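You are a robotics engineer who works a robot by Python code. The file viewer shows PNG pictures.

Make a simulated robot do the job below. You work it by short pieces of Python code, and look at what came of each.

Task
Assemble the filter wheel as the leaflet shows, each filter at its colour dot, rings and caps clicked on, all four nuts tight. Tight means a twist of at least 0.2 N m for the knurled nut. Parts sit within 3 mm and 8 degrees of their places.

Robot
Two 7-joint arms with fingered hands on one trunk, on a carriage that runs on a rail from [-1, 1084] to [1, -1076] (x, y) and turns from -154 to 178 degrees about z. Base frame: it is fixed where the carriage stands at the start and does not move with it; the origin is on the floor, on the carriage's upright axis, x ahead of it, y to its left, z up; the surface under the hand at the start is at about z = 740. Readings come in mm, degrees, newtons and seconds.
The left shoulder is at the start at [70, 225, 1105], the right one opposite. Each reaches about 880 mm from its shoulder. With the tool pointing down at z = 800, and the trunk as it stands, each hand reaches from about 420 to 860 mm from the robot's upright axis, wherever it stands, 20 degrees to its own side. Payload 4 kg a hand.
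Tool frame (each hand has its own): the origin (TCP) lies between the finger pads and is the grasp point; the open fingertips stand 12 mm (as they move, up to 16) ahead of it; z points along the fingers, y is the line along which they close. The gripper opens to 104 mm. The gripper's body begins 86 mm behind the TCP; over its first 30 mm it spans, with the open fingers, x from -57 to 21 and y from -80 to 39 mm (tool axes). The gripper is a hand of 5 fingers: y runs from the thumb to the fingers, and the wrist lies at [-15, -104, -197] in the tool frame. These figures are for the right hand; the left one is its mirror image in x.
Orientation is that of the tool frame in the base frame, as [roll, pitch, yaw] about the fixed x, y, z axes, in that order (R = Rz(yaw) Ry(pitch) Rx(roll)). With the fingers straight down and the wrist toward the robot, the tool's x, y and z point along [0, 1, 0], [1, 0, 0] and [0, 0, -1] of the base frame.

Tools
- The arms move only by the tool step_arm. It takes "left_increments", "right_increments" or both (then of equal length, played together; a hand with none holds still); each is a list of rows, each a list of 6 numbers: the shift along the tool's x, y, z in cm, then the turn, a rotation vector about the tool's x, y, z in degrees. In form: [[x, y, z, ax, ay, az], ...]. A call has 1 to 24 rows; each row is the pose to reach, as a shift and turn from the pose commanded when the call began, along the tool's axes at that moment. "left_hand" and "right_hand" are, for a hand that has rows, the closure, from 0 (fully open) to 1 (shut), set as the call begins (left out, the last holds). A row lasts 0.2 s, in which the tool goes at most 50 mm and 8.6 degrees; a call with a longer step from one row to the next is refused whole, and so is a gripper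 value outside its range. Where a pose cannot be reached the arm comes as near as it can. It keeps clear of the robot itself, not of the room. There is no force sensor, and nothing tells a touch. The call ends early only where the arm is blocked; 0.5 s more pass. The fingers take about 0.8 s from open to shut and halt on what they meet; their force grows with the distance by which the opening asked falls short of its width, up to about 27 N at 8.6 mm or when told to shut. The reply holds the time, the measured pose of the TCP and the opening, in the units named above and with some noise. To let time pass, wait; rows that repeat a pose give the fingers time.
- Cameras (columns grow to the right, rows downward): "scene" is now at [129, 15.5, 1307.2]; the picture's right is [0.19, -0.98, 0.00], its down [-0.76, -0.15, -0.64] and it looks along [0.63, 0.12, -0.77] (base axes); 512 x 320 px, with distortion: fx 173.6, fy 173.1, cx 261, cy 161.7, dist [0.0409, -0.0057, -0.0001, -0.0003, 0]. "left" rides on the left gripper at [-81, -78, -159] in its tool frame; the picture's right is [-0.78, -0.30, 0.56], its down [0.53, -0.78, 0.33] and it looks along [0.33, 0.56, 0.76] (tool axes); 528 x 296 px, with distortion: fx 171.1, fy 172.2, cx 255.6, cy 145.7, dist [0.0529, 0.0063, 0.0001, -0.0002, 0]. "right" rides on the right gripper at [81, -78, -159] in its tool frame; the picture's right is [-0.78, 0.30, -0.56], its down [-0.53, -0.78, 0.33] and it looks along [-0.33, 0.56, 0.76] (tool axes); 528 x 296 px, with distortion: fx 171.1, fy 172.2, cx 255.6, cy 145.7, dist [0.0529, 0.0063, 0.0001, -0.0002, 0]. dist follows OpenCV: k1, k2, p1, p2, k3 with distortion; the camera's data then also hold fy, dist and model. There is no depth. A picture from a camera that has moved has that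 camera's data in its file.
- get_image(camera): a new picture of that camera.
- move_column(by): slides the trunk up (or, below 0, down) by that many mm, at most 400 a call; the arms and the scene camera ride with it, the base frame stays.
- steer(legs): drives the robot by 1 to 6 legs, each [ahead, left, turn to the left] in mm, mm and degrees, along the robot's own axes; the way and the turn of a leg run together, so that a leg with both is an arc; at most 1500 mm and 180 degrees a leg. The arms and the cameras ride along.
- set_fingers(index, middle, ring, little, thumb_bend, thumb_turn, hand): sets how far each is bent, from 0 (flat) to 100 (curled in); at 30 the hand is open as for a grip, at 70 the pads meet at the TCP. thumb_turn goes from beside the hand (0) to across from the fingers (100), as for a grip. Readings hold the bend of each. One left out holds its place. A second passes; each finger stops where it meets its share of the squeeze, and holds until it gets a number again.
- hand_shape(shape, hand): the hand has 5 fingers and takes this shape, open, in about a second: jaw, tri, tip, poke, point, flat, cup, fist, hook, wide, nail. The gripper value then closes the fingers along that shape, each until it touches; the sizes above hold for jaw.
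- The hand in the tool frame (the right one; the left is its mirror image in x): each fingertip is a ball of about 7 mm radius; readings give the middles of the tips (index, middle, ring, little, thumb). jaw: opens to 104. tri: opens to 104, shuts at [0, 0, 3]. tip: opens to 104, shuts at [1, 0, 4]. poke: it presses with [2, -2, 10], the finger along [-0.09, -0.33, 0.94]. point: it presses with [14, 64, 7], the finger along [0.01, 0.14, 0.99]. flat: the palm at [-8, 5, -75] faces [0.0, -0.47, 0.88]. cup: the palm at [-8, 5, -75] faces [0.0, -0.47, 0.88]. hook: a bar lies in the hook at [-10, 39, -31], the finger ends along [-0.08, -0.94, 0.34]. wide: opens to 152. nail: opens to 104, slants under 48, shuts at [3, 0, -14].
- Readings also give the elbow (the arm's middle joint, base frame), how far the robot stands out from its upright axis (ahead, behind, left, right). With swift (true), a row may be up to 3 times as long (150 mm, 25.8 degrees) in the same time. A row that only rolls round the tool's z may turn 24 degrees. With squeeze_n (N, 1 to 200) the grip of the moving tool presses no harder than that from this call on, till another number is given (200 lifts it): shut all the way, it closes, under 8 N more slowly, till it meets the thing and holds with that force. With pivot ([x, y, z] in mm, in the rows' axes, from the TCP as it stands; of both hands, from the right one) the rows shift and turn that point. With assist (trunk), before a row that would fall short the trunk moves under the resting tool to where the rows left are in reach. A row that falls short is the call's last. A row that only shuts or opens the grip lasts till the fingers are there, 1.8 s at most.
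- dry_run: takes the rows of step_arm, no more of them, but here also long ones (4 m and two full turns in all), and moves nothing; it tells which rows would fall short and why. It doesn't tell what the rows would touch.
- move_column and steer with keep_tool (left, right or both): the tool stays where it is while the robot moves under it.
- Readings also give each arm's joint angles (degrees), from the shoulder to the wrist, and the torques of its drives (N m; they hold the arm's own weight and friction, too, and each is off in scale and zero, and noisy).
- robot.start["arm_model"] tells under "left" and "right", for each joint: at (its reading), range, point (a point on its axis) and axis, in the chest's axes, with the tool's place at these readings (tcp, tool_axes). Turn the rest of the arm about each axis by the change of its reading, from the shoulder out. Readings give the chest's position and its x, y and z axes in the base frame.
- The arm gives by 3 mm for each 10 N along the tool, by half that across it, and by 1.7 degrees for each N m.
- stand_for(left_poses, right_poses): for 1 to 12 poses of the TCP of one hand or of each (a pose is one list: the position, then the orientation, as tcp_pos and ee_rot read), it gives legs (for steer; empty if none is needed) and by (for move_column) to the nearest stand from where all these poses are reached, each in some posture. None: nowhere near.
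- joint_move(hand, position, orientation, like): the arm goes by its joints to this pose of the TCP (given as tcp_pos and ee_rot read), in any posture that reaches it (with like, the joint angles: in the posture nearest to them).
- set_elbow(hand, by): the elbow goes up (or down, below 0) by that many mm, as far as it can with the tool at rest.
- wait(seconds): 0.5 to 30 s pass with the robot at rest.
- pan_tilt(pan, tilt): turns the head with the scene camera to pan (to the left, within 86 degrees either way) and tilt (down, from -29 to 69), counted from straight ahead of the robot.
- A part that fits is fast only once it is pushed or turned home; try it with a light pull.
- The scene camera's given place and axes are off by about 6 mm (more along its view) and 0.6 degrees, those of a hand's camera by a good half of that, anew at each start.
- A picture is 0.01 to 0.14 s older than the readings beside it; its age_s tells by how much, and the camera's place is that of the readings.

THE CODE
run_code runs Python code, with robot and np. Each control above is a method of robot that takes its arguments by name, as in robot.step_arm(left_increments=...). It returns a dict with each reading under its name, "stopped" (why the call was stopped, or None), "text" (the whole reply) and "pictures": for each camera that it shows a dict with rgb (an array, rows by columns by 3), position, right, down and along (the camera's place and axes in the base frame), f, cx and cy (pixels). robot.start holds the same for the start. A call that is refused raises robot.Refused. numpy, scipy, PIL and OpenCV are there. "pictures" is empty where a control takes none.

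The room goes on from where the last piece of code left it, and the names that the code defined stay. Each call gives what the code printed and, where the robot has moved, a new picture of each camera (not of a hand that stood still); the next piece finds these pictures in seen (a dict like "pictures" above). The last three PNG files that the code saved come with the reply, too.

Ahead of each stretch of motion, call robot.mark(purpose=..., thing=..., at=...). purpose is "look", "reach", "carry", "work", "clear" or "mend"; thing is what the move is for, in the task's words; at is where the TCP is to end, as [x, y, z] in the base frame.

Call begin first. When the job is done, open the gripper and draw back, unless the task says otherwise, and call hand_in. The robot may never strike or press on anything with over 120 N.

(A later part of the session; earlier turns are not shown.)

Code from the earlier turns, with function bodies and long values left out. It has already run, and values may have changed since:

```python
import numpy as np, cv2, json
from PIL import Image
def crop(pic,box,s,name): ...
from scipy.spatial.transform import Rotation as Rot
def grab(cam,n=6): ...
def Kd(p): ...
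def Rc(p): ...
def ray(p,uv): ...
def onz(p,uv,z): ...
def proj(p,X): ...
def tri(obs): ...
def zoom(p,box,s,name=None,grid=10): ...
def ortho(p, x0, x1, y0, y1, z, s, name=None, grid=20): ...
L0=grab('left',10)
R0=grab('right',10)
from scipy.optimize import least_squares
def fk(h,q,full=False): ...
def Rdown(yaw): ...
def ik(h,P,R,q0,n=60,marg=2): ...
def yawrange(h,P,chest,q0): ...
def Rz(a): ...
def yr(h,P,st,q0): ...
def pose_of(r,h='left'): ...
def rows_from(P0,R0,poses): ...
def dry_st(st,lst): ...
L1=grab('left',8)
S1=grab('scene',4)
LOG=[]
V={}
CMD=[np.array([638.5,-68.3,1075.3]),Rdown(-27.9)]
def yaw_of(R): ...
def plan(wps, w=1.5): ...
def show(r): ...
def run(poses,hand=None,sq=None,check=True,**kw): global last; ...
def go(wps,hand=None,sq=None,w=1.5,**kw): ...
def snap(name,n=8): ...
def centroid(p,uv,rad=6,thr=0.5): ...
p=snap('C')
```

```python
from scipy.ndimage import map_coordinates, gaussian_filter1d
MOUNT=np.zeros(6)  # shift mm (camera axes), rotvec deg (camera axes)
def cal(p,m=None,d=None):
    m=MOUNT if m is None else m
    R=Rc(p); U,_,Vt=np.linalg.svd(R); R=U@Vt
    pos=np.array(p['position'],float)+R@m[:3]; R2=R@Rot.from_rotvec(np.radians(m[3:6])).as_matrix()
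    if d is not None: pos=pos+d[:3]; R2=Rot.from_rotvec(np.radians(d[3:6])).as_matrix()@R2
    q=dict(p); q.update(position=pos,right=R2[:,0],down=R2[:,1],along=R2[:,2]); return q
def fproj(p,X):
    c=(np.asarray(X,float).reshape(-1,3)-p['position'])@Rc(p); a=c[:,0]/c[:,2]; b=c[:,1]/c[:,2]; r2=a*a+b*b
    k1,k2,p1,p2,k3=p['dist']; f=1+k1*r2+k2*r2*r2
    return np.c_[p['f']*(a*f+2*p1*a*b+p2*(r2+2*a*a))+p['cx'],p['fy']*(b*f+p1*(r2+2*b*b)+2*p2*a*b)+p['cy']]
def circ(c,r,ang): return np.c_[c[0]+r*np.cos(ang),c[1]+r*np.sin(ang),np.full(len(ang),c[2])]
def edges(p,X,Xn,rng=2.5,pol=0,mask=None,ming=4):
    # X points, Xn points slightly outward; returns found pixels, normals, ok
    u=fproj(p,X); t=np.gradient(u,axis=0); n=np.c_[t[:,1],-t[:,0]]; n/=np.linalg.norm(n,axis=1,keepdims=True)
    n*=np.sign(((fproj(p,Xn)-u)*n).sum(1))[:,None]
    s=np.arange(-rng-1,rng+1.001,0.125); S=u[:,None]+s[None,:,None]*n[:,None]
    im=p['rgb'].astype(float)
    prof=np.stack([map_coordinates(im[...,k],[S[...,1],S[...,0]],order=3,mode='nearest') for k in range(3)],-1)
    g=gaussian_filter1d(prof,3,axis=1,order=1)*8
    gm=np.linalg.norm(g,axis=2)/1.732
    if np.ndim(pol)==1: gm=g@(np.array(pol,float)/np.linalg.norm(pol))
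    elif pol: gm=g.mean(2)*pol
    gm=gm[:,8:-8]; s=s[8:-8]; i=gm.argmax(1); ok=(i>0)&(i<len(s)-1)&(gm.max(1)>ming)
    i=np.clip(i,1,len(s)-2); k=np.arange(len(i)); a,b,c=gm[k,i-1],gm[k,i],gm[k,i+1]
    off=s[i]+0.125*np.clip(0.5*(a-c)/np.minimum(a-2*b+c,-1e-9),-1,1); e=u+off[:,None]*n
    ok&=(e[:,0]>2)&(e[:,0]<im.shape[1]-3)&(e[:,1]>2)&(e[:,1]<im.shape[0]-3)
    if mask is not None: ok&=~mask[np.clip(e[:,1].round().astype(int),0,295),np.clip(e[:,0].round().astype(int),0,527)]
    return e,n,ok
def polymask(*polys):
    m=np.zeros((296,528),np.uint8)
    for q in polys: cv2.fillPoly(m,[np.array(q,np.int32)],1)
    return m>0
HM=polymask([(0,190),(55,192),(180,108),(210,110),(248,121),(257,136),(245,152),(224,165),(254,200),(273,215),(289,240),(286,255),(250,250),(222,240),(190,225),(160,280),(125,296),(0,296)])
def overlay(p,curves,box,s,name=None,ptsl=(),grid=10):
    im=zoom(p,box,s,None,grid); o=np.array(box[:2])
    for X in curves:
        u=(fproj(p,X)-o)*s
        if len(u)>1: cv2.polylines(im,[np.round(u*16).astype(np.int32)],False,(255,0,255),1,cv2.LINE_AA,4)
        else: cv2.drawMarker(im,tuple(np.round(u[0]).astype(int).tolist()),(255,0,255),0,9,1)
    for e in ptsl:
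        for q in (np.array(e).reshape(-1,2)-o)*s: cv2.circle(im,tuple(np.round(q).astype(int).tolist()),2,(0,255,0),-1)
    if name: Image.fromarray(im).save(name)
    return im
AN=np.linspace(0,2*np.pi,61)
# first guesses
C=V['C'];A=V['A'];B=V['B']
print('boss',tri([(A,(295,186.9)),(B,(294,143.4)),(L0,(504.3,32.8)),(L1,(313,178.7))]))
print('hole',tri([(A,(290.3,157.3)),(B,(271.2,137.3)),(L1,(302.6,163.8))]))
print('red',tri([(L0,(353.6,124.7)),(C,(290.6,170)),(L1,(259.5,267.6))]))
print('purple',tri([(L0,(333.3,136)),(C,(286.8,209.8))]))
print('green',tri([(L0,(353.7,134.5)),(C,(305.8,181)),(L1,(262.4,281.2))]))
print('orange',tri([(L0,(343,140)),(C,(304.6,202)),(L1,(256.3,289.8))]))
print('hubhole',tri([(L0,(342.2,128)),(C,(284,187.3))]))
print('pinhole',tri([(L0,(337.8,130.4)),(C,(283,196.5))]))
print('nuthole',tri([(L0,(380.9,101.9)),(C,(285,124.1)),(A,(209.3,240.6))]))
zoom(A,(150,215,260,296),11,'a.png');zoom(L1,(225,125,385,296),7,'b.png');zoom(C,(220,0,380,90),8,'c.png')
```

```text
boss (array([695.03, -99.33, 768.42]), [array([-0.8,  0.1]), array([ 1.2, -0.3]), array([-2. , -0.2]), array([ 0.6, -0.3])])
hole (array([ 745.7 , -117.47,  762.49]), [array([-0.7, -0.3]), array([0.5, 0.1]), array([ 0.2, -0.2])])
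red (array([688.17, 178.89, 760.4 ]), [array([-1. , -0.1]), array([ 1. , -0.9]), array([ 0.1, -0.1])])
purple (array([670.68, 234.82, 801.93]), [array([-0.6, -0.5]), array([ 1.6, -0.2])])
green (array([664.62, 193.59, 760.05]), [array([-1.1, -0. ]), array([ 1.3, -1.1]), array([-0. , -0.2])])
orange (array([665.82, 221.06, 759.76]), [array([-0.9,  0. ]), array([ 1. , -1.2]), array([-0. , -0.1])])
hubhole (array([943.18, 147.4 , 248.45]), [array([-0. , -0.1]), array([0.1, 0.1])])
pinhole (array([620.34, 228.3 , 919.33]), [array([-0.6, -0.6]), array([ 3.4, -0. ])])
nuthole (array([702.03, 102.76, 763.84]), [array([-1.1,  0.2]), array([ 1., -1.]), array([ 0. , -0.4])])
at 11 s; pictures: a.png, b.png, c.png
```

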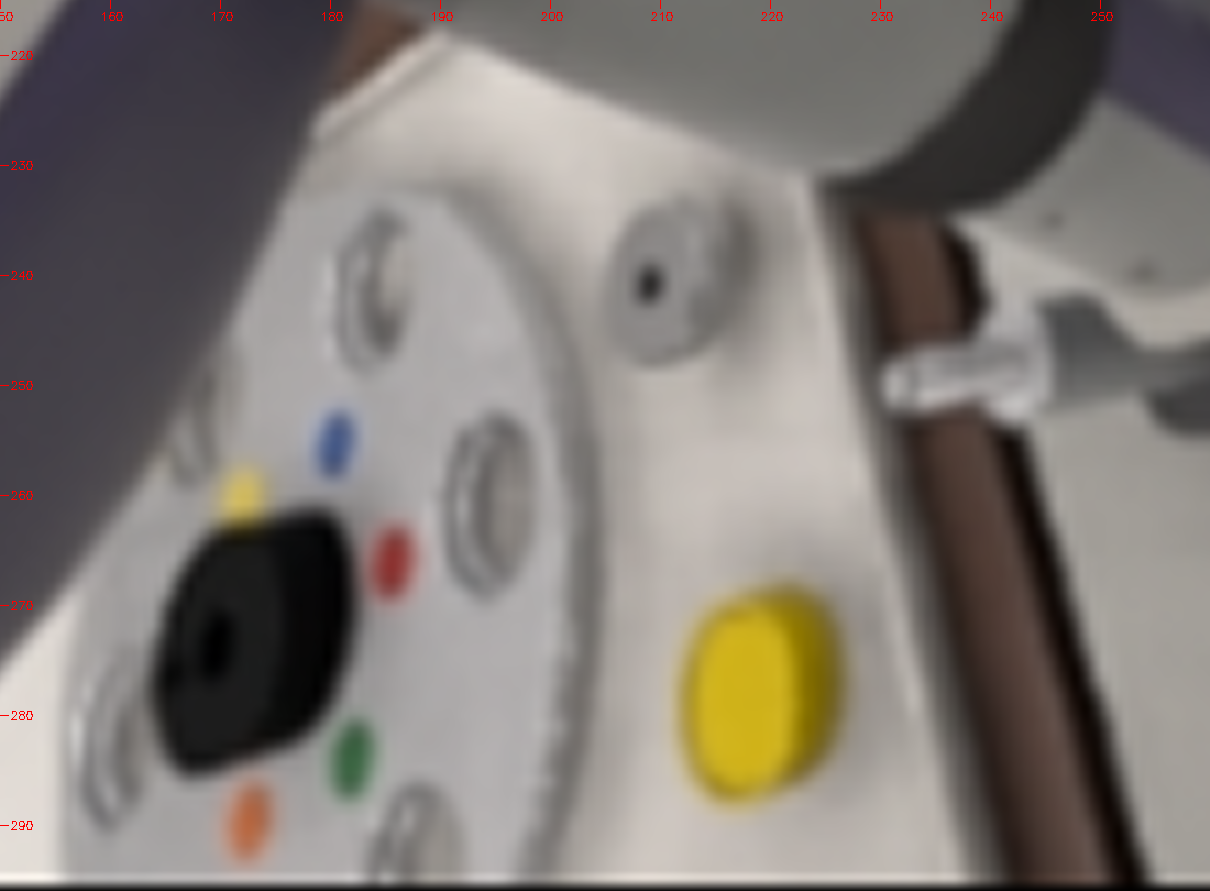

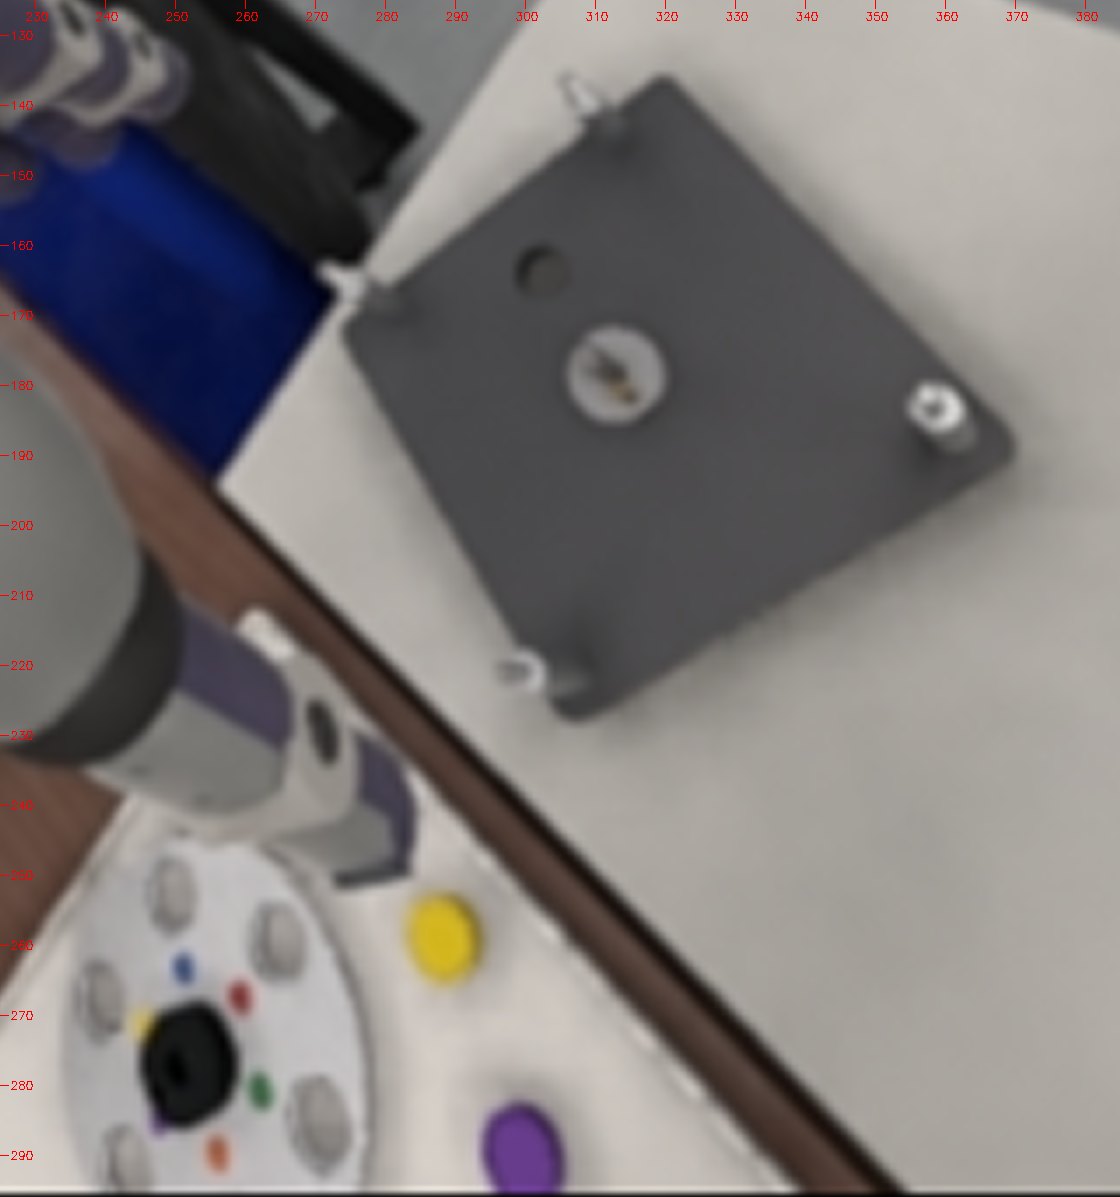

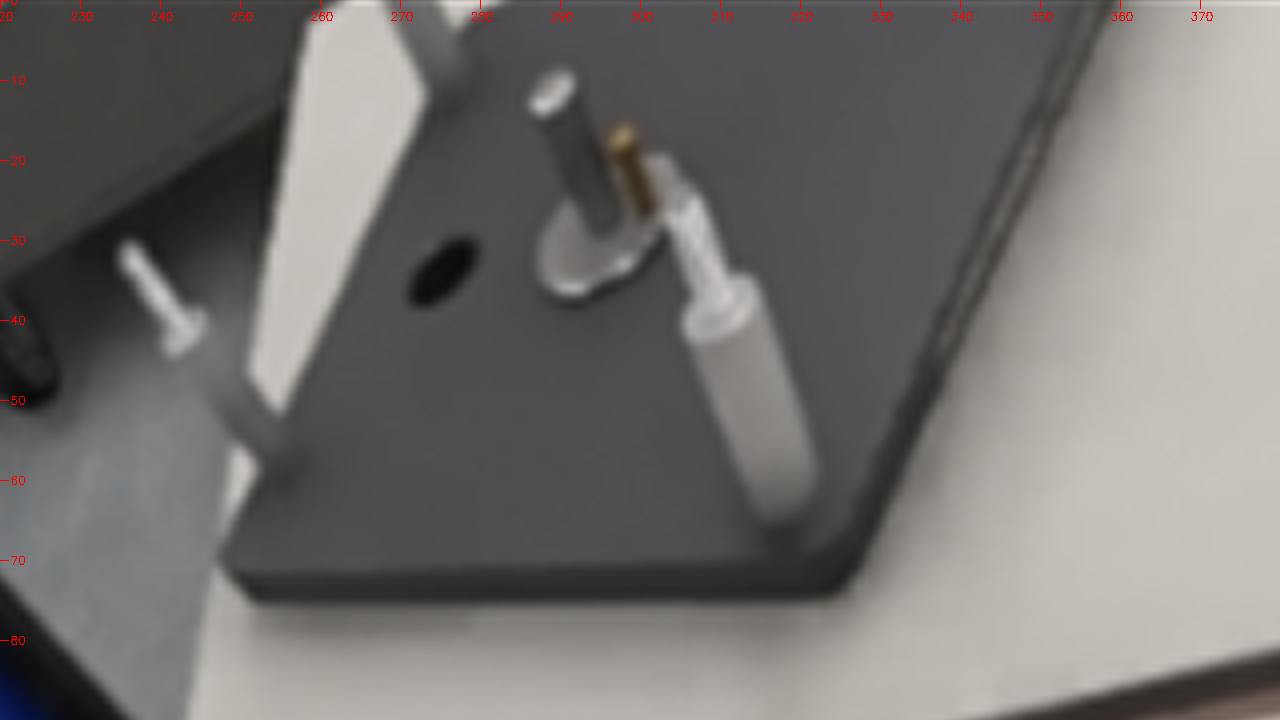

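```python
OBS={
'boss':dict(A=(295,186.9),B=(294,143.4),L1=(313,178.5)),
'hole':dict(A=(290.3,157.3),B=(271.2,137.3),L1=(302.5,163.8),C=(275.5,34)),
'axle':dict(A=(285.8,183.3),B=(285.7,136.3),C=(289.1,11.3),L0=(515,15.8)),
'pin':dict(A=(291.8,192.4),B=(295.4,141.2),C=(297.8,17),L0=(513.8,27.3)),
'NLs':dict(A=(242,249.5),B=(311.3,206.5),C=(309.6,38.5),L0=(465.2,68.3),L1=(300,220.8)),
'NLt':dict(A=(231.8,250),B=(304.5,205),C=(302.3,20.7),L0=(470.3,60)),
'NRs':dict(A=(366.3,244.3),B=(358,90.7),L1=(358.7,183.3)),
'NRt':dict(A=(364.7,246),B=(356.2,80),L1=(358.3,183.5)),
'FLs':dict(B=(233.5,154),C=(243,41.5),L0=(444,9.5),L1=(275,166)),
'FRs':dict(A=(311.5,122.5),B=(261.3,95),L1=(309,139.3)),
'tFR':dict(A=(352.7,67.3),B=(253.5,79),L1=(314.5,106.5)),
'red':dict(L0=(353.6,124.7),C=(290.6,170),L1=(259.2,267.5),A=(185.7,266.3)),
'green':dict(L0=(353.7,134.5),C=(305.8,181),L1=(262.3,280.9),A=(182,284)),
'orange':dict(L0=(343,140),C=(304.6,202),L1=(256.1,289.8),A=(172.8,289.8)),
'hub':dict(L0=(342.2,128),C=(284,187.3),A=(169.4,273.7),L1=(250.3,277.8)),
'nut':dict(L0=(380.9,101.9),C=(285,124.1),A=(209,240.9)),
'yel':dict(L0=(400,119.8),C=(324.7,119),A=(217,278.7),L1=(288,259)),
}
def BA(OBS,sv=0.3,sr=0.05,intr=False,verbose=True):
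    names=list(OBS);vs=sorted({v for o in OBS.values() for v in o})
    X0=np.array([tri([(cal(V[v]),uv) for v,uv in OBS[n].items()])[0] for n in names])
    def unpack(x): return x[:6],x[6:9],x[9:9+6*len(vs)].reshape(-1,6),x[9+6*len(vs):].reshape(-1,3)
    def cams(x):
        m,k,d,X=unpack(x);cs={}
        for i,v in enumerate(vs):
            q=cal(V[v],m,d[i]);q['f']=q['f']*(1+k[0]/100);q['fy']=q['fy']*(1+k[0]/100);q['cx']=q['cx']+k[1];q['cy']=q['cy']+k[2];cs[v]=q
        return cs
    def res(x):
        m,k,d,X=unpack(x);cs=cams(x);o=[]
        for j,n in enumerate(names):
            for v,uv in OBS[n].items(): o+=list((fproj(cs[v],X[j])[0]-uv)/0.25)
        return np.r_[o,m[:3]/3,m[3:]/0.4,k/(1 if intr else 1e-3),(d[:,:3]/sv).ravel(),(d[:,3:]/sr).ravel()]
    s=least_squares(res,np.r_[MOUNT,np.zeros(3+6*len(vs)),X0.ravel()],loss='soft_l1',f_scale=2)
    m,k,d,X=unpack(s.x);cs=cams(s.x);sd=np.sqrt(np.diag(np.linalg.inv(s.jac.T@s.jac)))
    print('cost',s.cost,'mount',m,'sd',sd[:6],'intr',k,sd[6:9])
    if verbose:
        for i,v in enumerate(vs):print(v,d[i])
        for j,n in enumerate(names): print(n,X[j],{v:np.round(fproj(cs[v],X[j])[0]-uv,1).tolist() for v,uv in OBS[n].items()})
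    return m,dict(zip(names,X)),dict(zip(vs,d))
m,X,D=BA(OBS)
m2,X2,D2=BA(OBS,intr=True,verbose=False)
```

```text
cost 90.5823679631232 mount [-0.85 -4.07  2.05 -0.11  0.16 -0.05] sd [1.89 1.32 2.52 0.12 0.09 0.07] intr [-0. -0.  0.] [0. 0. 0.]
A [-0.1   0.09  0.05 -0.03  0.01  0.  ]
B [ 0.27  0.35 -0.23  0.06 -0.01  0.04]
C [-0.22 -0.28 -0.04 -0.03 -0.01 -0.07]
L0 [ 0.12  0.07  0.05  0.02 -0.02  0.03]
L1 [-0.06 -0.23  0.17 -0.01  0.02 -0.01]
boss [ 698.21 -102.05  767.93] {'A': [-0.1, 0.0], 'B': [0.0, 0.0], 'L1': [0.1, -0.1]}
hole [ 747.31 -120.08  763.34] {'A': [0.0, 0.0], 'B': [-0.1, 0.1], 'L1': [0.1, -0.1], 'C': [-0.0, -0.0]}
axle [ 698.49 -101.64  801.32] {'A': [0.1, 0.0], 'B': [-0.1, 0.0], 'C': [-0.0, -0.1], 'L0': [-0.0, 0.1]}
pin [687.9  -98.39 786.66] {'A': [-0.2, -0.0], 'B': [0.2, -0.2], 'C': [-0.2, 0.1], 'L0': [0.1, 0.1]}
NLs [653.38  -4.13 812.11] {'A': [-0.0, -1.3], 'B': [-0.0, 0.1], 'C': [0.4, -0.5], 'L0': [-0.2, 0.1], 'L1': [0.3, 0.3]}
NLt [653.62  -4.47 834.97] {'A': [-0.5, 0.1], 'B': [-0.1, -0.2], 'C': [2.3, 2.8], 'L0': [0.1, -1.0]}
NRs [ 601.16 -146.73  812.5 ] {'A': [-0.1, 0.0], 'B': [-0.1, 0.0], 'L1': [0.2, -0.1]}
NRt [ 601.18 -147.01  833.02] {'A': [0.1, 0.2], 'B': [-0.0, 0.2], 'L1': [-0.5, -2.2]}
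FLs [790.4  -73.09 811.61] {'B': [0.1, 0.6], 'C': [-0.1, -0.2], 'L0': [-0.1, -0.1], 'L1': [0.2, -0.5]}
FRs [ 747.06 -181.61  813.83] {'A': [-0.0, -0.1], 'B': [-0.0, 0.0], 'L1': [0.1, 0.2]}
tFR [ 828.93 -295.27  747.24] {'A': [-0.1, -0.0], 'B': [-0.0, 0.0], 'L1': [0.1, -0.0]}
red [690.14 175.98 760.78] {'L0': [0.0, -0.0], 'C': [-0.1, 0.0], 'L1': [0.1, 0.1], 'A': [0.0, -0.0]}
green [666.86 190.67 760.16] {'L0': [-0.1, 0.0], 'C': [0.1, -0.1], 'L1': [-0.2, 0.1], 'A': [0.1, 0.0]}
orange [667.58 218.22 760.15] {'L0': [0.0, 0.2], 'C': [0.0, -0.1], 'L1': [-0.1, 0.2], 'A': [-0.0, -0.1]}
hub [691.05 203.38 776.28] {'L0': [0.0, 0.0], 'C': [0.0, 0.0], 'A': [0.1, 0.1], 'L1': [-0.2, -0.2]}
nut [703.89 100.38 764.92] {'L0': [-0.1, 0.2], 'C': [-0.1, -0.1], 'A': [0.1, 0.0]}
yel [643.43 100.22 761.04] {'L0': [0.0, -0.1], 'C': [-0.4, 0.0], 'A': [0.5, 0.2], 'L1': [-0.1, 0.3]}
cost 90.00272304228486 mount [-1.12 -3.95  2.27 -0.15  0.16 -0.03] sd [1.95 1.35 2.58 0.14 0.1  0.07] intr [-0.1  -0.08  0.26] [0.32 0.41 0.33]
at 11 s; pictures: none, as the robot has not moved
```

```python
MOUNT=m.copy()
def cv_(k): return cal(V[k],MOUNT,D.get(k))
def fitc(views,c,r,fixz=True,fixr=False,rng=2.0,pol=0,sel=None,masks=None,it=3,N=48,ming=4,ret=False):
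    # horizontal circle through edges. sel(p,X,c)->bool keep
    x=np.array([c[0],c[1],c[2],r],float);ang=np.linspace(0,2*np.pi,N,endpoint=False)
    free=[0,1]+([] if fixz else [2])+([] if fixr else [3])
    for k in range(it):
        data=[]
        for j,p in enumerate(views):
            Xc=circ(x,x[3],ang);e,n,ok=edges(p,Xc,circ(x,x[3]+1,ang),rng if k==0 else min(rng,1.5),pol,None if masks is None else masks[j],ming)
            if sel is not None: ok&=sel(p,Xc,x)
            data.append((p,e[ok],n[ok],ang[ok]))
        def res(y):
            z=x.copy();z[free]=y
            return np.concatenate([((fproj(p,circ(z,z[3],a))-e)*n).sum(1) for p,e,n,a in data if len(a)])
        s=least_squares(res,x[free],loss='cauchy',f_scale=0.3);x[free]=s.x
    info=(len(s.fun),round(float(np.median(np.abs(s.fun))),2))
    return (x,info,[d[1] for d in data]) if ret else (x,info)
def far(p,Xc,x,lim=0.0):
    d=np.array(x[:2])-p['position'][:2];d/=np.linalg.norm(d);return ((Xc[:,:2]-x[:2])@d)/x[3]>lim
def near(p,Xc,x,lim=0.0):
    d=np.array(x[:2])-p['position'][:2];d/=np.linalg.norm(d);return ((Xc[:,:2]-x[:2])@d)/x[3]<-lim
c=cv_('C');zw=760.3
wc=np.array([691,203.4,zw]);cur=[];pt=[]
for nm,a in dict(purple=88,orange=148,green=208,red=268,blue=328,yellow=28).items():
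    u=np.array([np.cos(np.radians(a)),np.sin(np.radians(a)),0])
    x,i,e=fitc([c],wc+52*u,13.3,masks=[HM],pol=1,ret=True);cur.append(circ(x,x[3],AN));pt+=e
    print(nm,'pocket',x,i,'R %.2f ang %.2f'%(np.linalg.norm(x[:2]-wc[:2]),np.degrees(np.arctan2(*(x[:2]-wc[:2])[::-1]))))
    if nm in('blue','yellow'):continue
    x,i,e=fitc([c],wc+27.5*u,4.5,masks=[HM],pol=1,ret=True);cur.append(circ(x,x[3],AN))
    print(nm,'dot',x,i,'R %.2f ang %.2f'%(np.linalg.norm(x[:2]-wc[:2]),np.degrees(np.arctan2(*(x[:2]-wc[:2])[::-1]))))
x,i,e=fitc([c],wc,70,masks=[HM],ret=True,N=120);print('outer',x,i);cur.append(circ(x,x[3],AN));pt+=e
x,i,e=fitc([c],(691,203.4,776.3),16,pol=1,sel=far,ret=True);print('hub top',x,i);cur.append(circ(x,x[3],AN))
x,i,e=fitc([c],(691,203.4,776.3),5,pol=1,ret=True,ming=1);print('bore',x,i);cur.append(circ(x,x[3],AN))
x,i,e=fitc([c],(691.4,214.4,776.3),3,pol=1,ret=True,ming=1);print('pinhole',x,i);cur.append(circ(x,x[3],AN))
overlay(c,cur,(240,135,355,255),9,'a.png',pt)
ortho(cv_('A'),580,830,-220,30,763.5,4,'b.png');ortho(cv_('B'),580,830,-220,30,763.5,4,'c.png')
for a,b in [('NRs','NLs'),('FRs','FLs'),('pin','axle'),('axle','hole')]:
    d=X[b]-X[a];print(a,b,np.linalg.norm(d[:2]),np.degrees(np.arctan2(d[1],d[0])))
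```

```text
purple pocket [692.71 256.17 760.3   13.56] (26, 0.1) R 52.80 ang 88.14
purple dot [692.08 231.44 760.3    5.25] (48, 0.06) R 28.06 ang 87.79
orange pocket [646.6  231.44 760.3   13.87] (48, 0.11) R 52.52 ang 147.73
orange dot [667.61 218.35 760.3    5.29] (48, 0.03) R 27.76 ang 147.41
green pocket [645.31 178.98 760.3   13.8 ] (46, 0.12) R 51.81 ang -151.87
green dot [666.85 190.65 760.3    5.23] (48, 0.04) R 27.31 ang -152.16
red pocket [689.59 151.52 760.3   13.56] (48, 0.11) R 51.90 ang -91.56
red dot [690.46 175.93 760.3    5.01] (48, 0.07) R 27.48 ang -91.12
blue pocket [735.76 176.17 760.3   13.26] (48, 0.11) R 52.39 ang -31.31
yellow pocket [737.06 228.57 760.3   13.18] (25, 0.09) R 52.49 ang 28.66
outer [691.11 203.88 760.3   70.26] (87, 0.1)
hub top [691.02 203.8  776.3   17.51] (24, 0.04)
bore [691.12 203.74 776.3    5.46] (48, 0.08)
pinhole [691.36 215.31 776.3    2.98] (39, 0.05)
NRs NLs 151.85772334511452 69.88710703431056
FRs FLs 116.85604583785675 68.23349482998918
pin axle 11.082994213174304 -17.022259671381487
axle hole 52.181516201624774 -20.693914927441742
at 11 s; pictures: a.png, b.png, c.png
```

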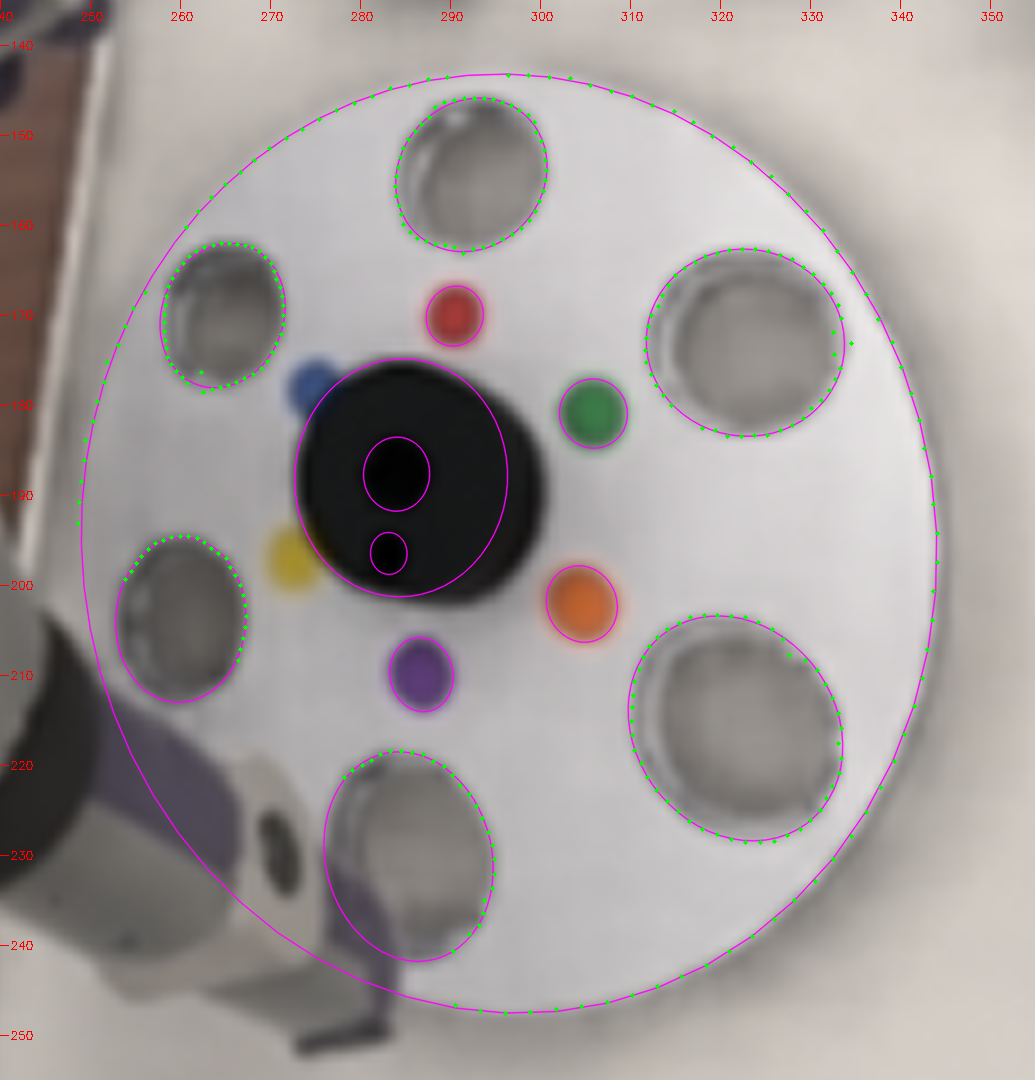

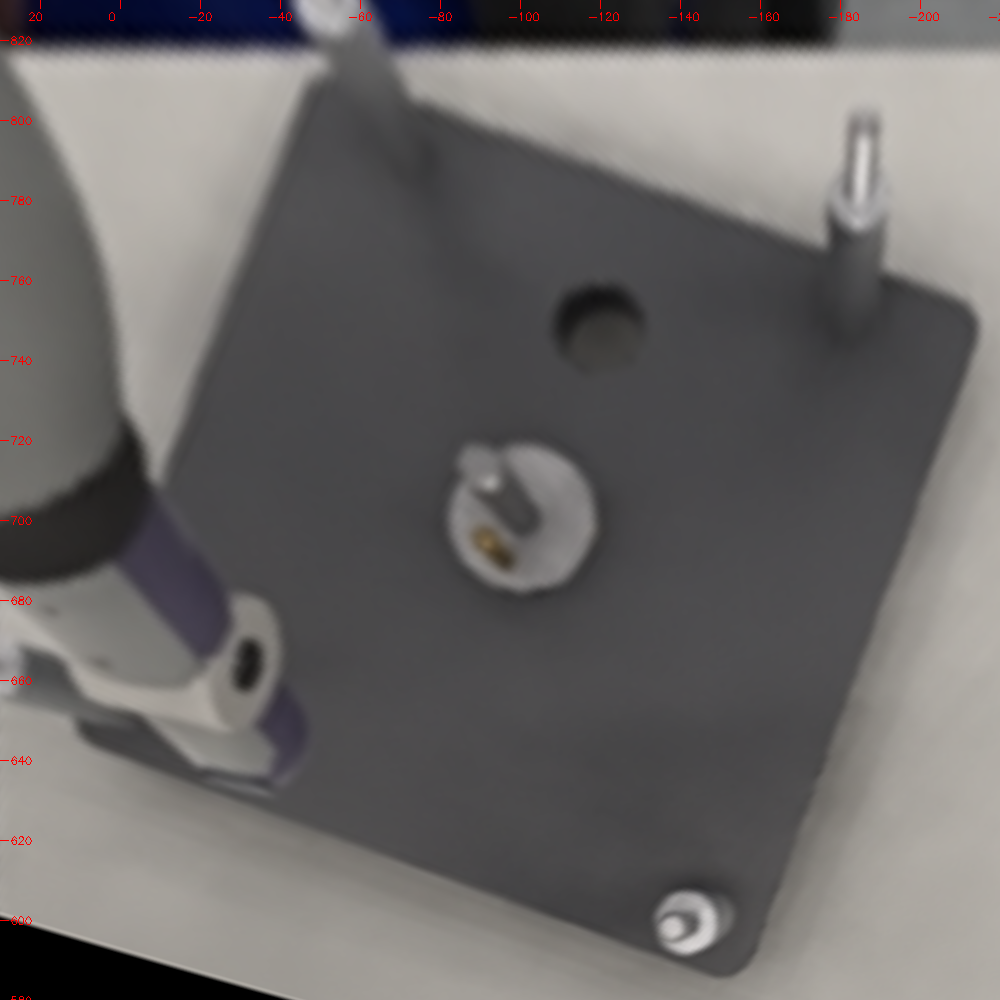

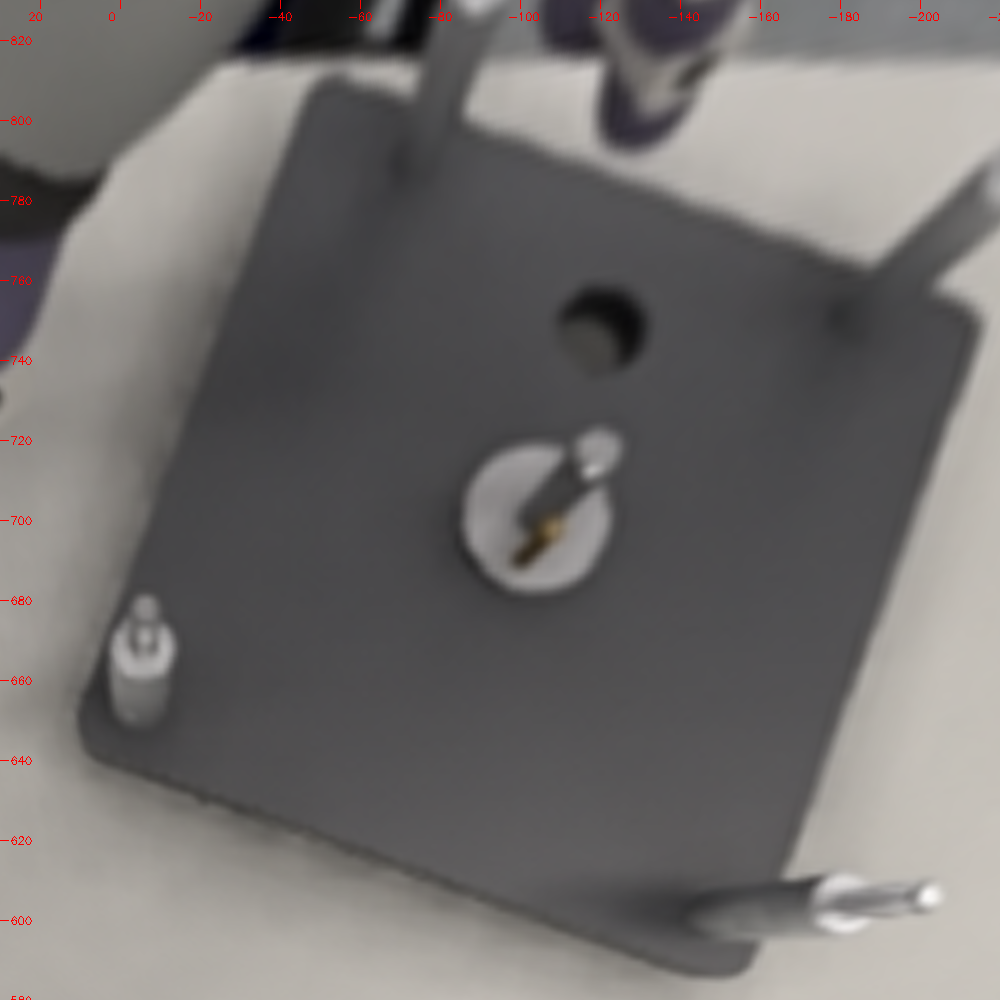

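```python
RCAM=Rot.from_rotvec(np.radians([-38.58,-38.47,-143.68])).as_matrix();TCAM=np.array([-81,-78,-159.])
def tool(p):
    R=Rc(p);U,_,Vt=np.linalg.svd(R);R=U@Vt@RCAM.T
    return np.array(p['position'])-R@TCAM,R
for k in 'ABC':
    P,R=tool(V[k]);print(k,P,Rot.from_matrix(R).as_euler('xyz',degrees=True),'read',V[k]['read']['left_tcp_pos'],V[k]['read']['left_ee_rot'],'cmd',V[k]['cmd'][0])
print('mount in tool',RCAM@MOUNT[:3])
def ball(p,c,r):
    d=c-p['position'];d/=np.linalg.norm(d);a=np.cross(d,[0,0,1]);a/=np.linalg.norm(a);b=np.cross(d,a)
    return c+r*(np.outer(np.cos(AN),a)+np.outer(np.sin(AN),b))
def tips(k,idx=(0,1,4)):
    P,R=tool(V[k]);return [ball(cal(V[k]),P+R@np.array(V[k]['read']['left_fingertips'][i]),7) for i in idx]
overlay(cal(V['B']),tips('B'),(215,110,275,165),16,'a.png')
overlay(cal(V['B']),tips('B'),(240,205,300,265),16,'b.png')
```

```text
A [689.76 -96.49 875.02] [179.97   0.23  85.1 ] read [689.6, -96.4, 875.0] [180.0, 0.2, 85.1] cmd [690. -95. 875.]
B [695.1  -22.13 866.33] [-179.96    0.16   29.97] read [693.5, -20.9, 866.4] [-179.9, 0.2, 30.0] cmd [695. -20. 865.]
C [693.97 206.53 837.1 ] [-179.9     0.05   30.17] read [693.1, 204.4, 837.1] [180.0, 0.2, 30.2] cmd [693. 207. 835.]
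mount in tool [-0.83  4.55 -0.26]
at 11 s; pictures: a.png, b.png
```

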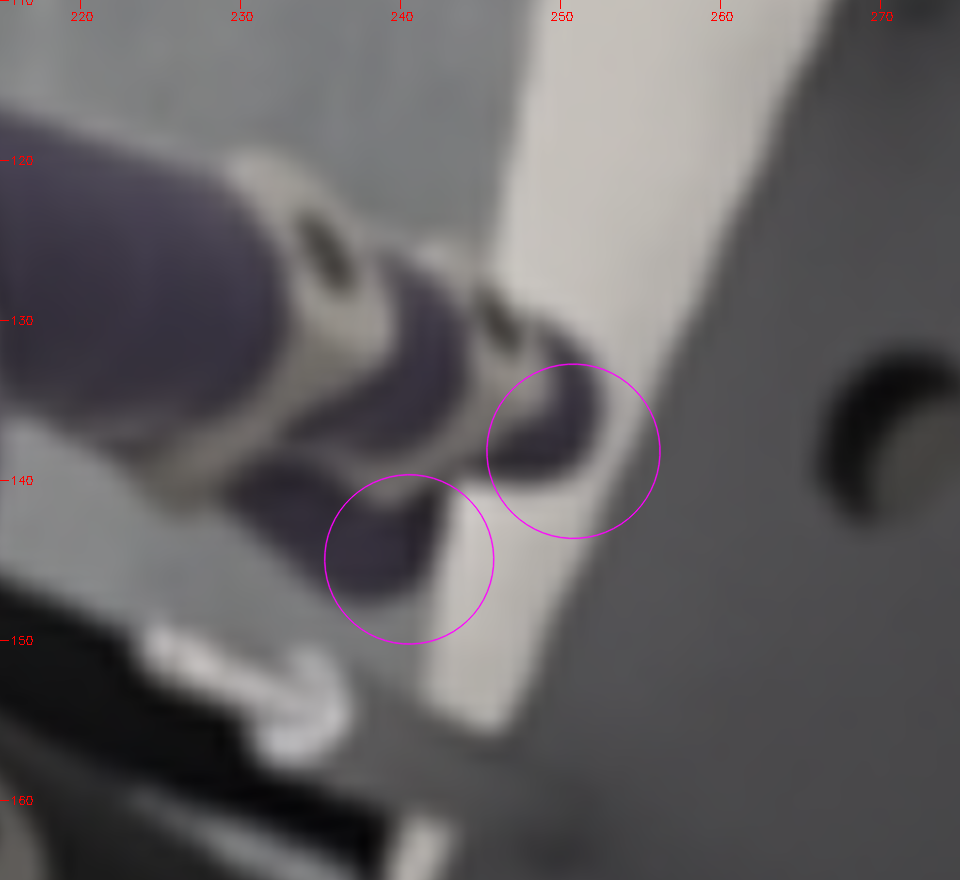

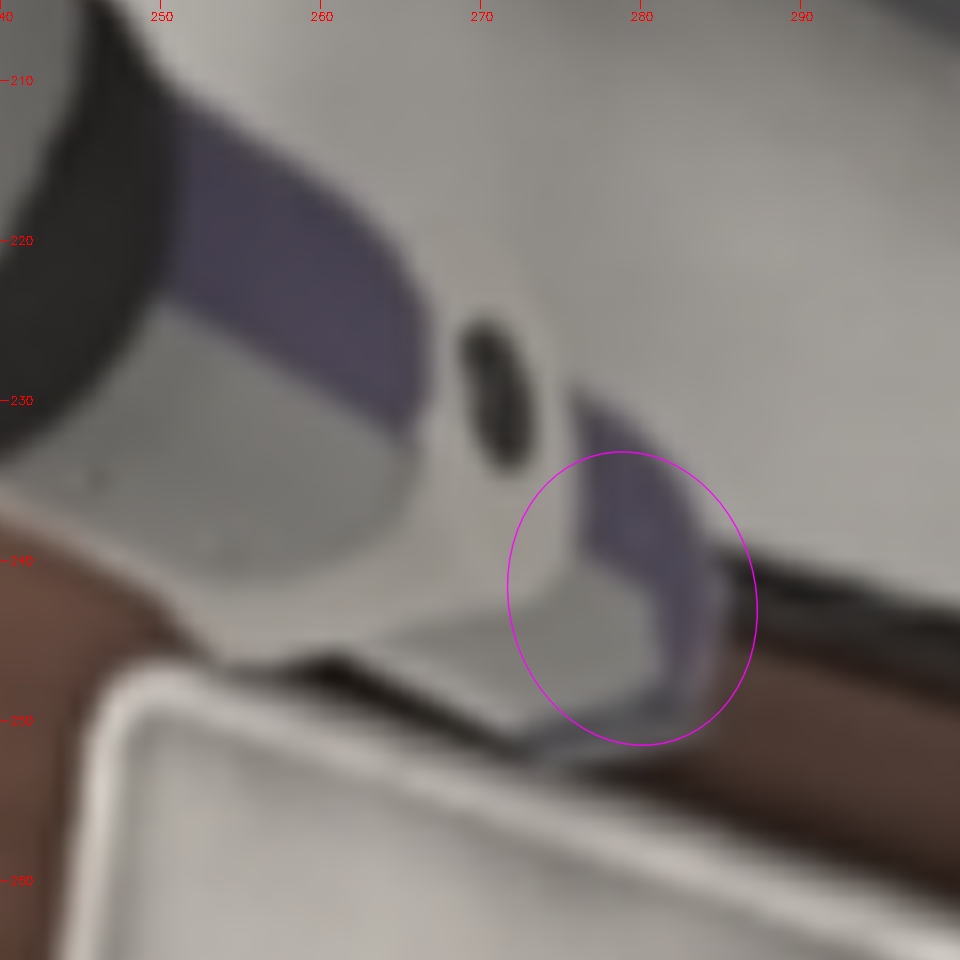

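```python
DZ=6.5
MOUNT[:3]=m[:3]+RCAM.T@np.array([0,0,DZ])
for k in X: X[k]=X[k]-[0,0,DZ]
OFF=tool(V['C'])[0]-V['C']['cmd'][0]
def look(name,n=8):
    global OFF,TP,TR
    p=snap(name,n);TP,TR=tool(p)
    print(name,'true',TP,'yaw %.2f'%yaw_of(TR),'tilt',np.degrees(TR[:2,2]),'true-cmd',TP-CMD[0]);return cal(p)
def sync():
    global OFF; OFF=TP-CMD[0]
def W(P,yaw,v=40,om=7.8): return (np.array(P,float)-OFF,yaw,v,om)
r=go([W((691.1,203.8,790),-60,20)],hand=0.48)
print(r['left_fingertips'],r['left_bend'])
p=look('D');sync()
overlay(p,tips('D')+[circ((691.1,203.8,769.8),17.3,AN),circ((691.1,203.8,753.8),70.2,AN)],(200,100,350,250),7,'a.png')
```

```text
t 12.7 tcp [689.8 204.1 789.7] yaw -59.8 rot [-179.9, 0.2, 30.2] cmd [690.13 204.27 787.9 ] w 51.3  
[[-9.1, 33.2, 4.0], [9.2, 33.5, 4.4], [24.9, -6.4, -55.8], [36.0, -7.3, -61.2], [-0.3, -31.4, 3.5]] [50.0, 50.0, 96.0, 97.0, 51.0, 100.0]
D true [690.56 205.5  789.77] yaw -59.98 tilt [-0.21  0.04] true-cmd [0.43 1.23 1.87]
at 13 s; pictures: scene, left, a.png
```

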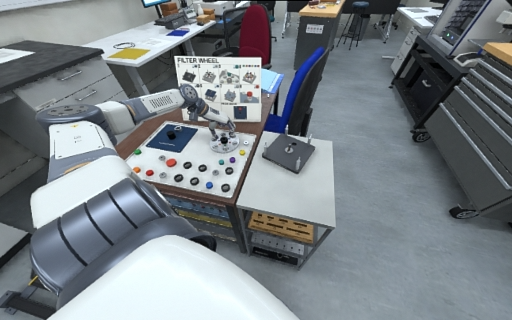

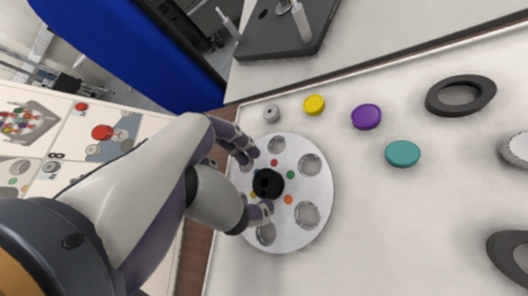

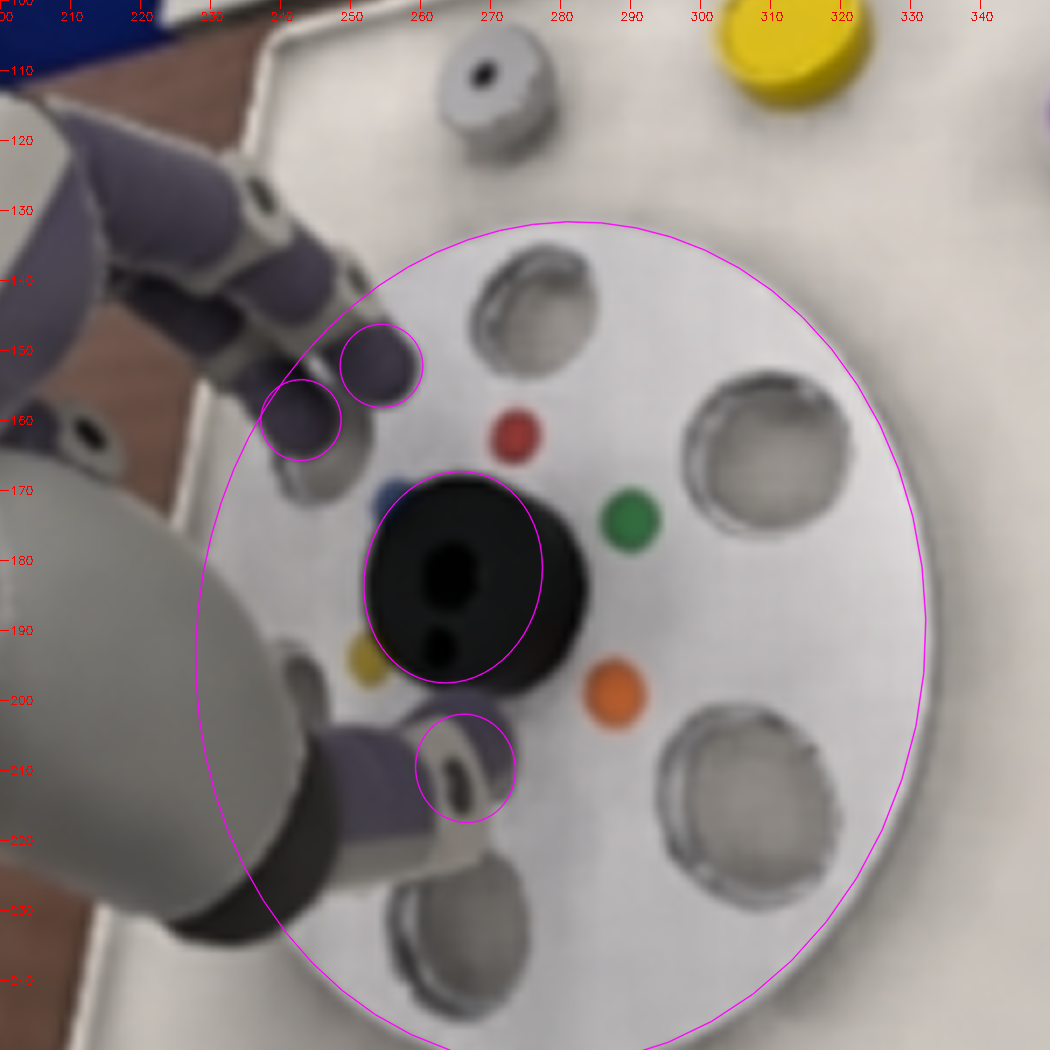

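```python
r=go([W((690.7,204.3,767.5),-60,10)],w=1)
p=look('E');print(r['left_fingertips'],r['left_bend'])
def hold(n=1,hand=None,sq=None): return run([(CMD[0].copy(),CMD[1].copy())]*n,hand,sq,check=False)
r=hold(1,1.0,20);print(r['left_fingertips'],r['left_bend'])
p=look('F')
overlay(p,tips('F')+[circ((691.1,203.8,769.8),17.3,AN),circ((691.1,203.8,753.8),70.2,AN)],(190,100,340,250),7,'a.png')
```

```text
t 14.0 tcp [691.8 203.  767.6] yaw -59.8 rot [180.0, 0.1, 30.2] cmd [690.27 203.07 765.63] w 53.2  
E true [690.93 203.57 767.27] yaw -59.95 tilt [-0.23 -0.03] true-cmd [0.66 0.5  1.64]
[[-8.1, 34.3, 3.3], [8.8, 34.2, 3.7], [24.9, -6.4, -55.8], [36.0, -7.3, -61.2], [0.5, -35.3, 3.1]] [49.0, 49.0, 95.0, 96.0, 50.0, 100.0]
t 14.9 tcp [691.5 202.9 767.9] yaw -59.8 rot [-179.9, 0.2, 30.2] cmd [690.27 203.07 765.63] w 32.9  
[[-7.8, 21.8, 4.0], [9.0, 21.6, 4.3], [24.9, -6.4, -55.8], [36.0, -7.3, -61.2], [0.3, -26.7, 3.1]] [58.0, 59.0, 95.0, 96.0, 56.0, 100.0]
F true [690.59 203.48 767.61] yaw -59.94 tilt [-0.32 -0.03] true-cmd [0.32 0.41 1.98]
at 15 s; pictures: scene, left, a.png
```

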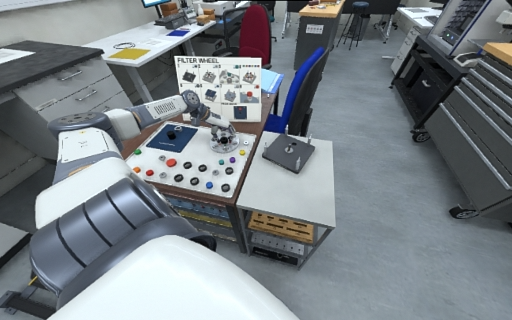

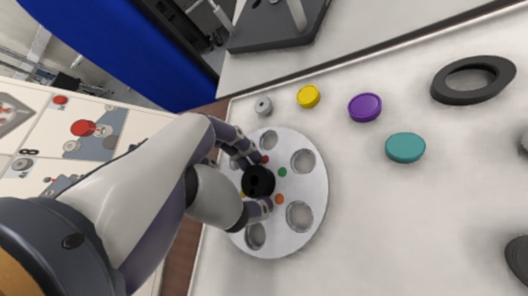

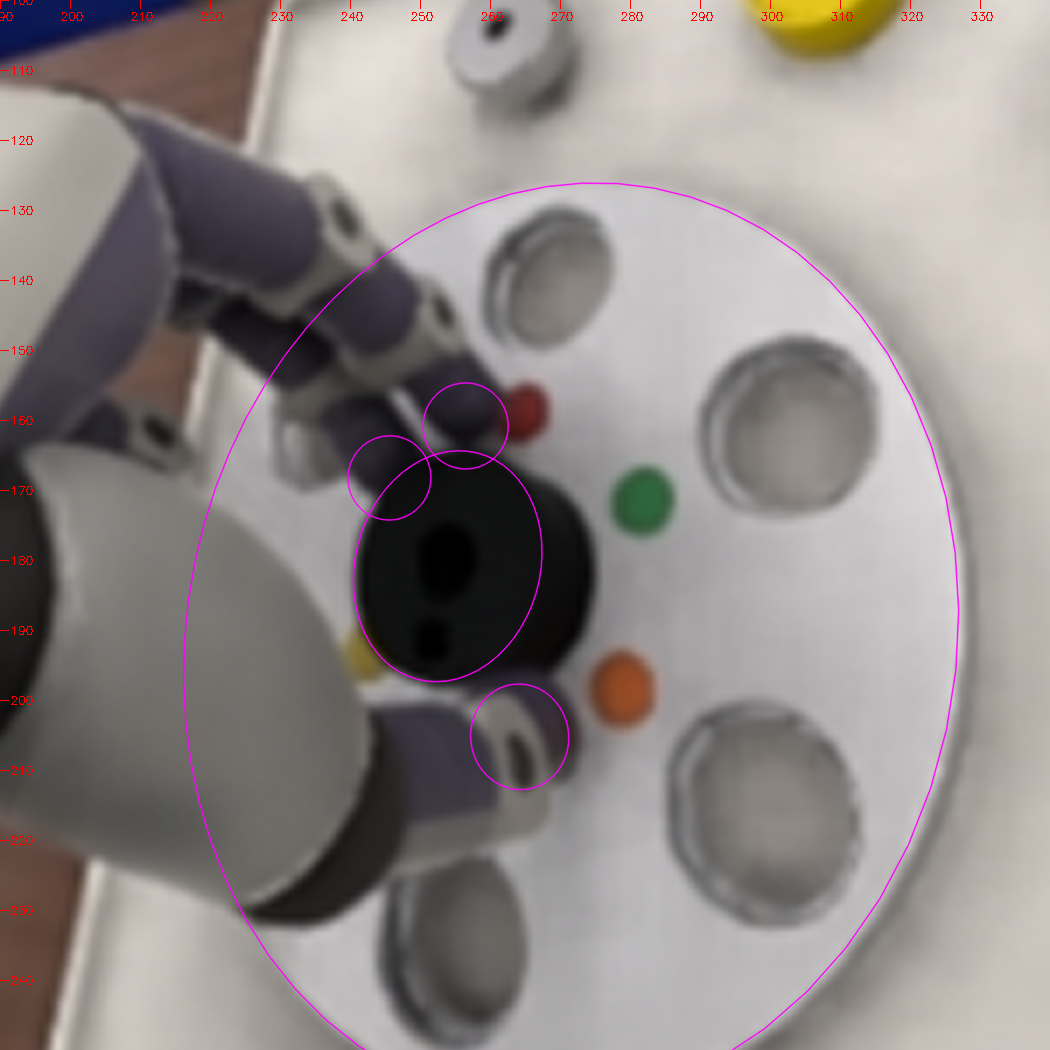

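```python
COLS=['purple','orange','green','red','blue','yellow']
def fitpose(views,model,T0,free=(0,1,2,3,4,5),it=4,rng=2.5,masks=None,prior=None):
    # model: list of (pts Nx3, outward Nx3, pol); T0=(P,R)
    P,R=np.array(T0[0],float),T0[1].copy();free=list(free)
    for k in range(it):
        data=[]
        for j,p in enumerate(views):
            for md in model:
                pts_,out,pol=md[:3]
                Xw=pts_@R.T+P
                e,n,ok=edges(p,Xw,out@R.T+P,rng if k<2 else 1.25,pol,None if masks is None else masks[j])
                if len(md)>3: ok&=md[3](p,Xw,(out-pts_)@R.T)
                if ok.any():data.append((p,pts_[ok],e[ok],n[ok]))
        def upd(y):
            z=np.zeros(6);z[free]=y;return P+z[:3],Rot.from_rotvec(np.radians(z[3:])).as_matrix()@R
        def res(y):
            P2,R2=upd(y);return np.concatenate([((fproj(p,q@R2.T+P2)-e)*n).sum(1) for p,q,e,n in data])
        s=least_squares(res,np.zeros(len(free)),loss='cauchy',f_scale=0.25);P,R=upd(s.x)
    return P,R,(len(s.fun),round(float(np.median(np.abs(s.fun))),3)),[d[2] for d in data]
def mc(c,r,pol,N=40,sel=None):
    a=np.linspace(0,2*np.pi,N,endpoint=False);o=(circ(c,r,a),circ(c,r+1,a),pol);return o if sel is None else o+(sel,)
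def sfar(p,Xw,out,lim=0.0):
    d=Xw[:,:2]-p['position'][:2];d/=np.linalg.norm(d,axis=1,keepdims=True);return (d*out[:,:2]).sum(1)>lim
def snear(p,Xw,out): return ~sfar(p,Xw,out)
def U(a): return np.array([np.cos(np.radians(a)),np.sin(np.radians(a)),0])
WM=[mc(52.2*U(60*i),13.6,1) for i in range(6)]+[mc(27.7*U(60*i),5.2,1,24) for i in range(4)]+[mc((0,0,0),70.25,0,100),mc((0,0,16),5.45,1,24)]
HM2=polymask([(0,190),(55,192),(180,108),(210,110),(240,123),(256,140),(268,158),(268,168),(240,180),(236,186),(245,196),(274,194),(276,215),(270,223),(245,228),(235,236),(215,233),(190,222),(160,280),(125,296),(0,296)])
def eul(R): return Rot.from_matrix(R).as_euler('xyz',degrees=True)
for k,mk in (('C',HM),('D',HM2),('E',HM2),('F',HM2)):
    P,R,i,e=fitpose([cal(V[k])],WM,((691.1,203.8,753.8),Rz(88.2)),masks=[mk]);print(k,P,eul(R),i)
robot.mark(purpose='carry',thing='wheel onto the axle',at=[698,-102,783])
r=go([W((690.7,203.8,790),-60,20),W((693,150,868),-48,35),W((698.2,-101.8,868),11.5,35),W((698.2,-101.8,840),11.5,20)])
p=look('G');sync();print(r['left_fingertips'])
P,R,i,e=fitpose([p],WM,(TP+[0,0,-13.8],Rz(159.7)),masks=[HM2]);print(P,eul(R),i)
overlay(p,[m_[0]@R.T+P for m_ in WM],(190,80,400,280),6,'a.png',e)
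```

```text
C [691.16 204.43 754.49] [ 0.04 -0.41 88.53] (395, 0.118)
D [690.49 204.34 754.43] [-0.07  0.08 88.23] (314, 0.129)
E [690.52 203.75 753.83] [ 0.29  0.06 88.32] (271, 0.136)
F [690.54 203.86 753.83] [ 0.35  0.02 88.29] (274, 0.171)
t 19.3 tcp [ 698.8 -103.3  837.3] yaw 11.2 rot [-180.0, 0.1, 101.2] cmd [ 697.77 -103.03  838.13] w 24.9  
G true [ 696.98 -103.8   837.55] yaw 11.22 tilt [ 0.08 -0.08] true-cmd [-0.79 -0.77 -0.58]
[[-9.7, 17.3, 4.2], [8.6, 17.7, 4.0], [25.0, -4.0, -66.4], [36.9, -5.8, -71.0], [0.5, -25.2, 2.8]]
[ 696.12 -103.14  823.01] [  0.85  -0.22 159.05] (248, 0.228)
at 19 s; pictures: scene, left, a.png
```

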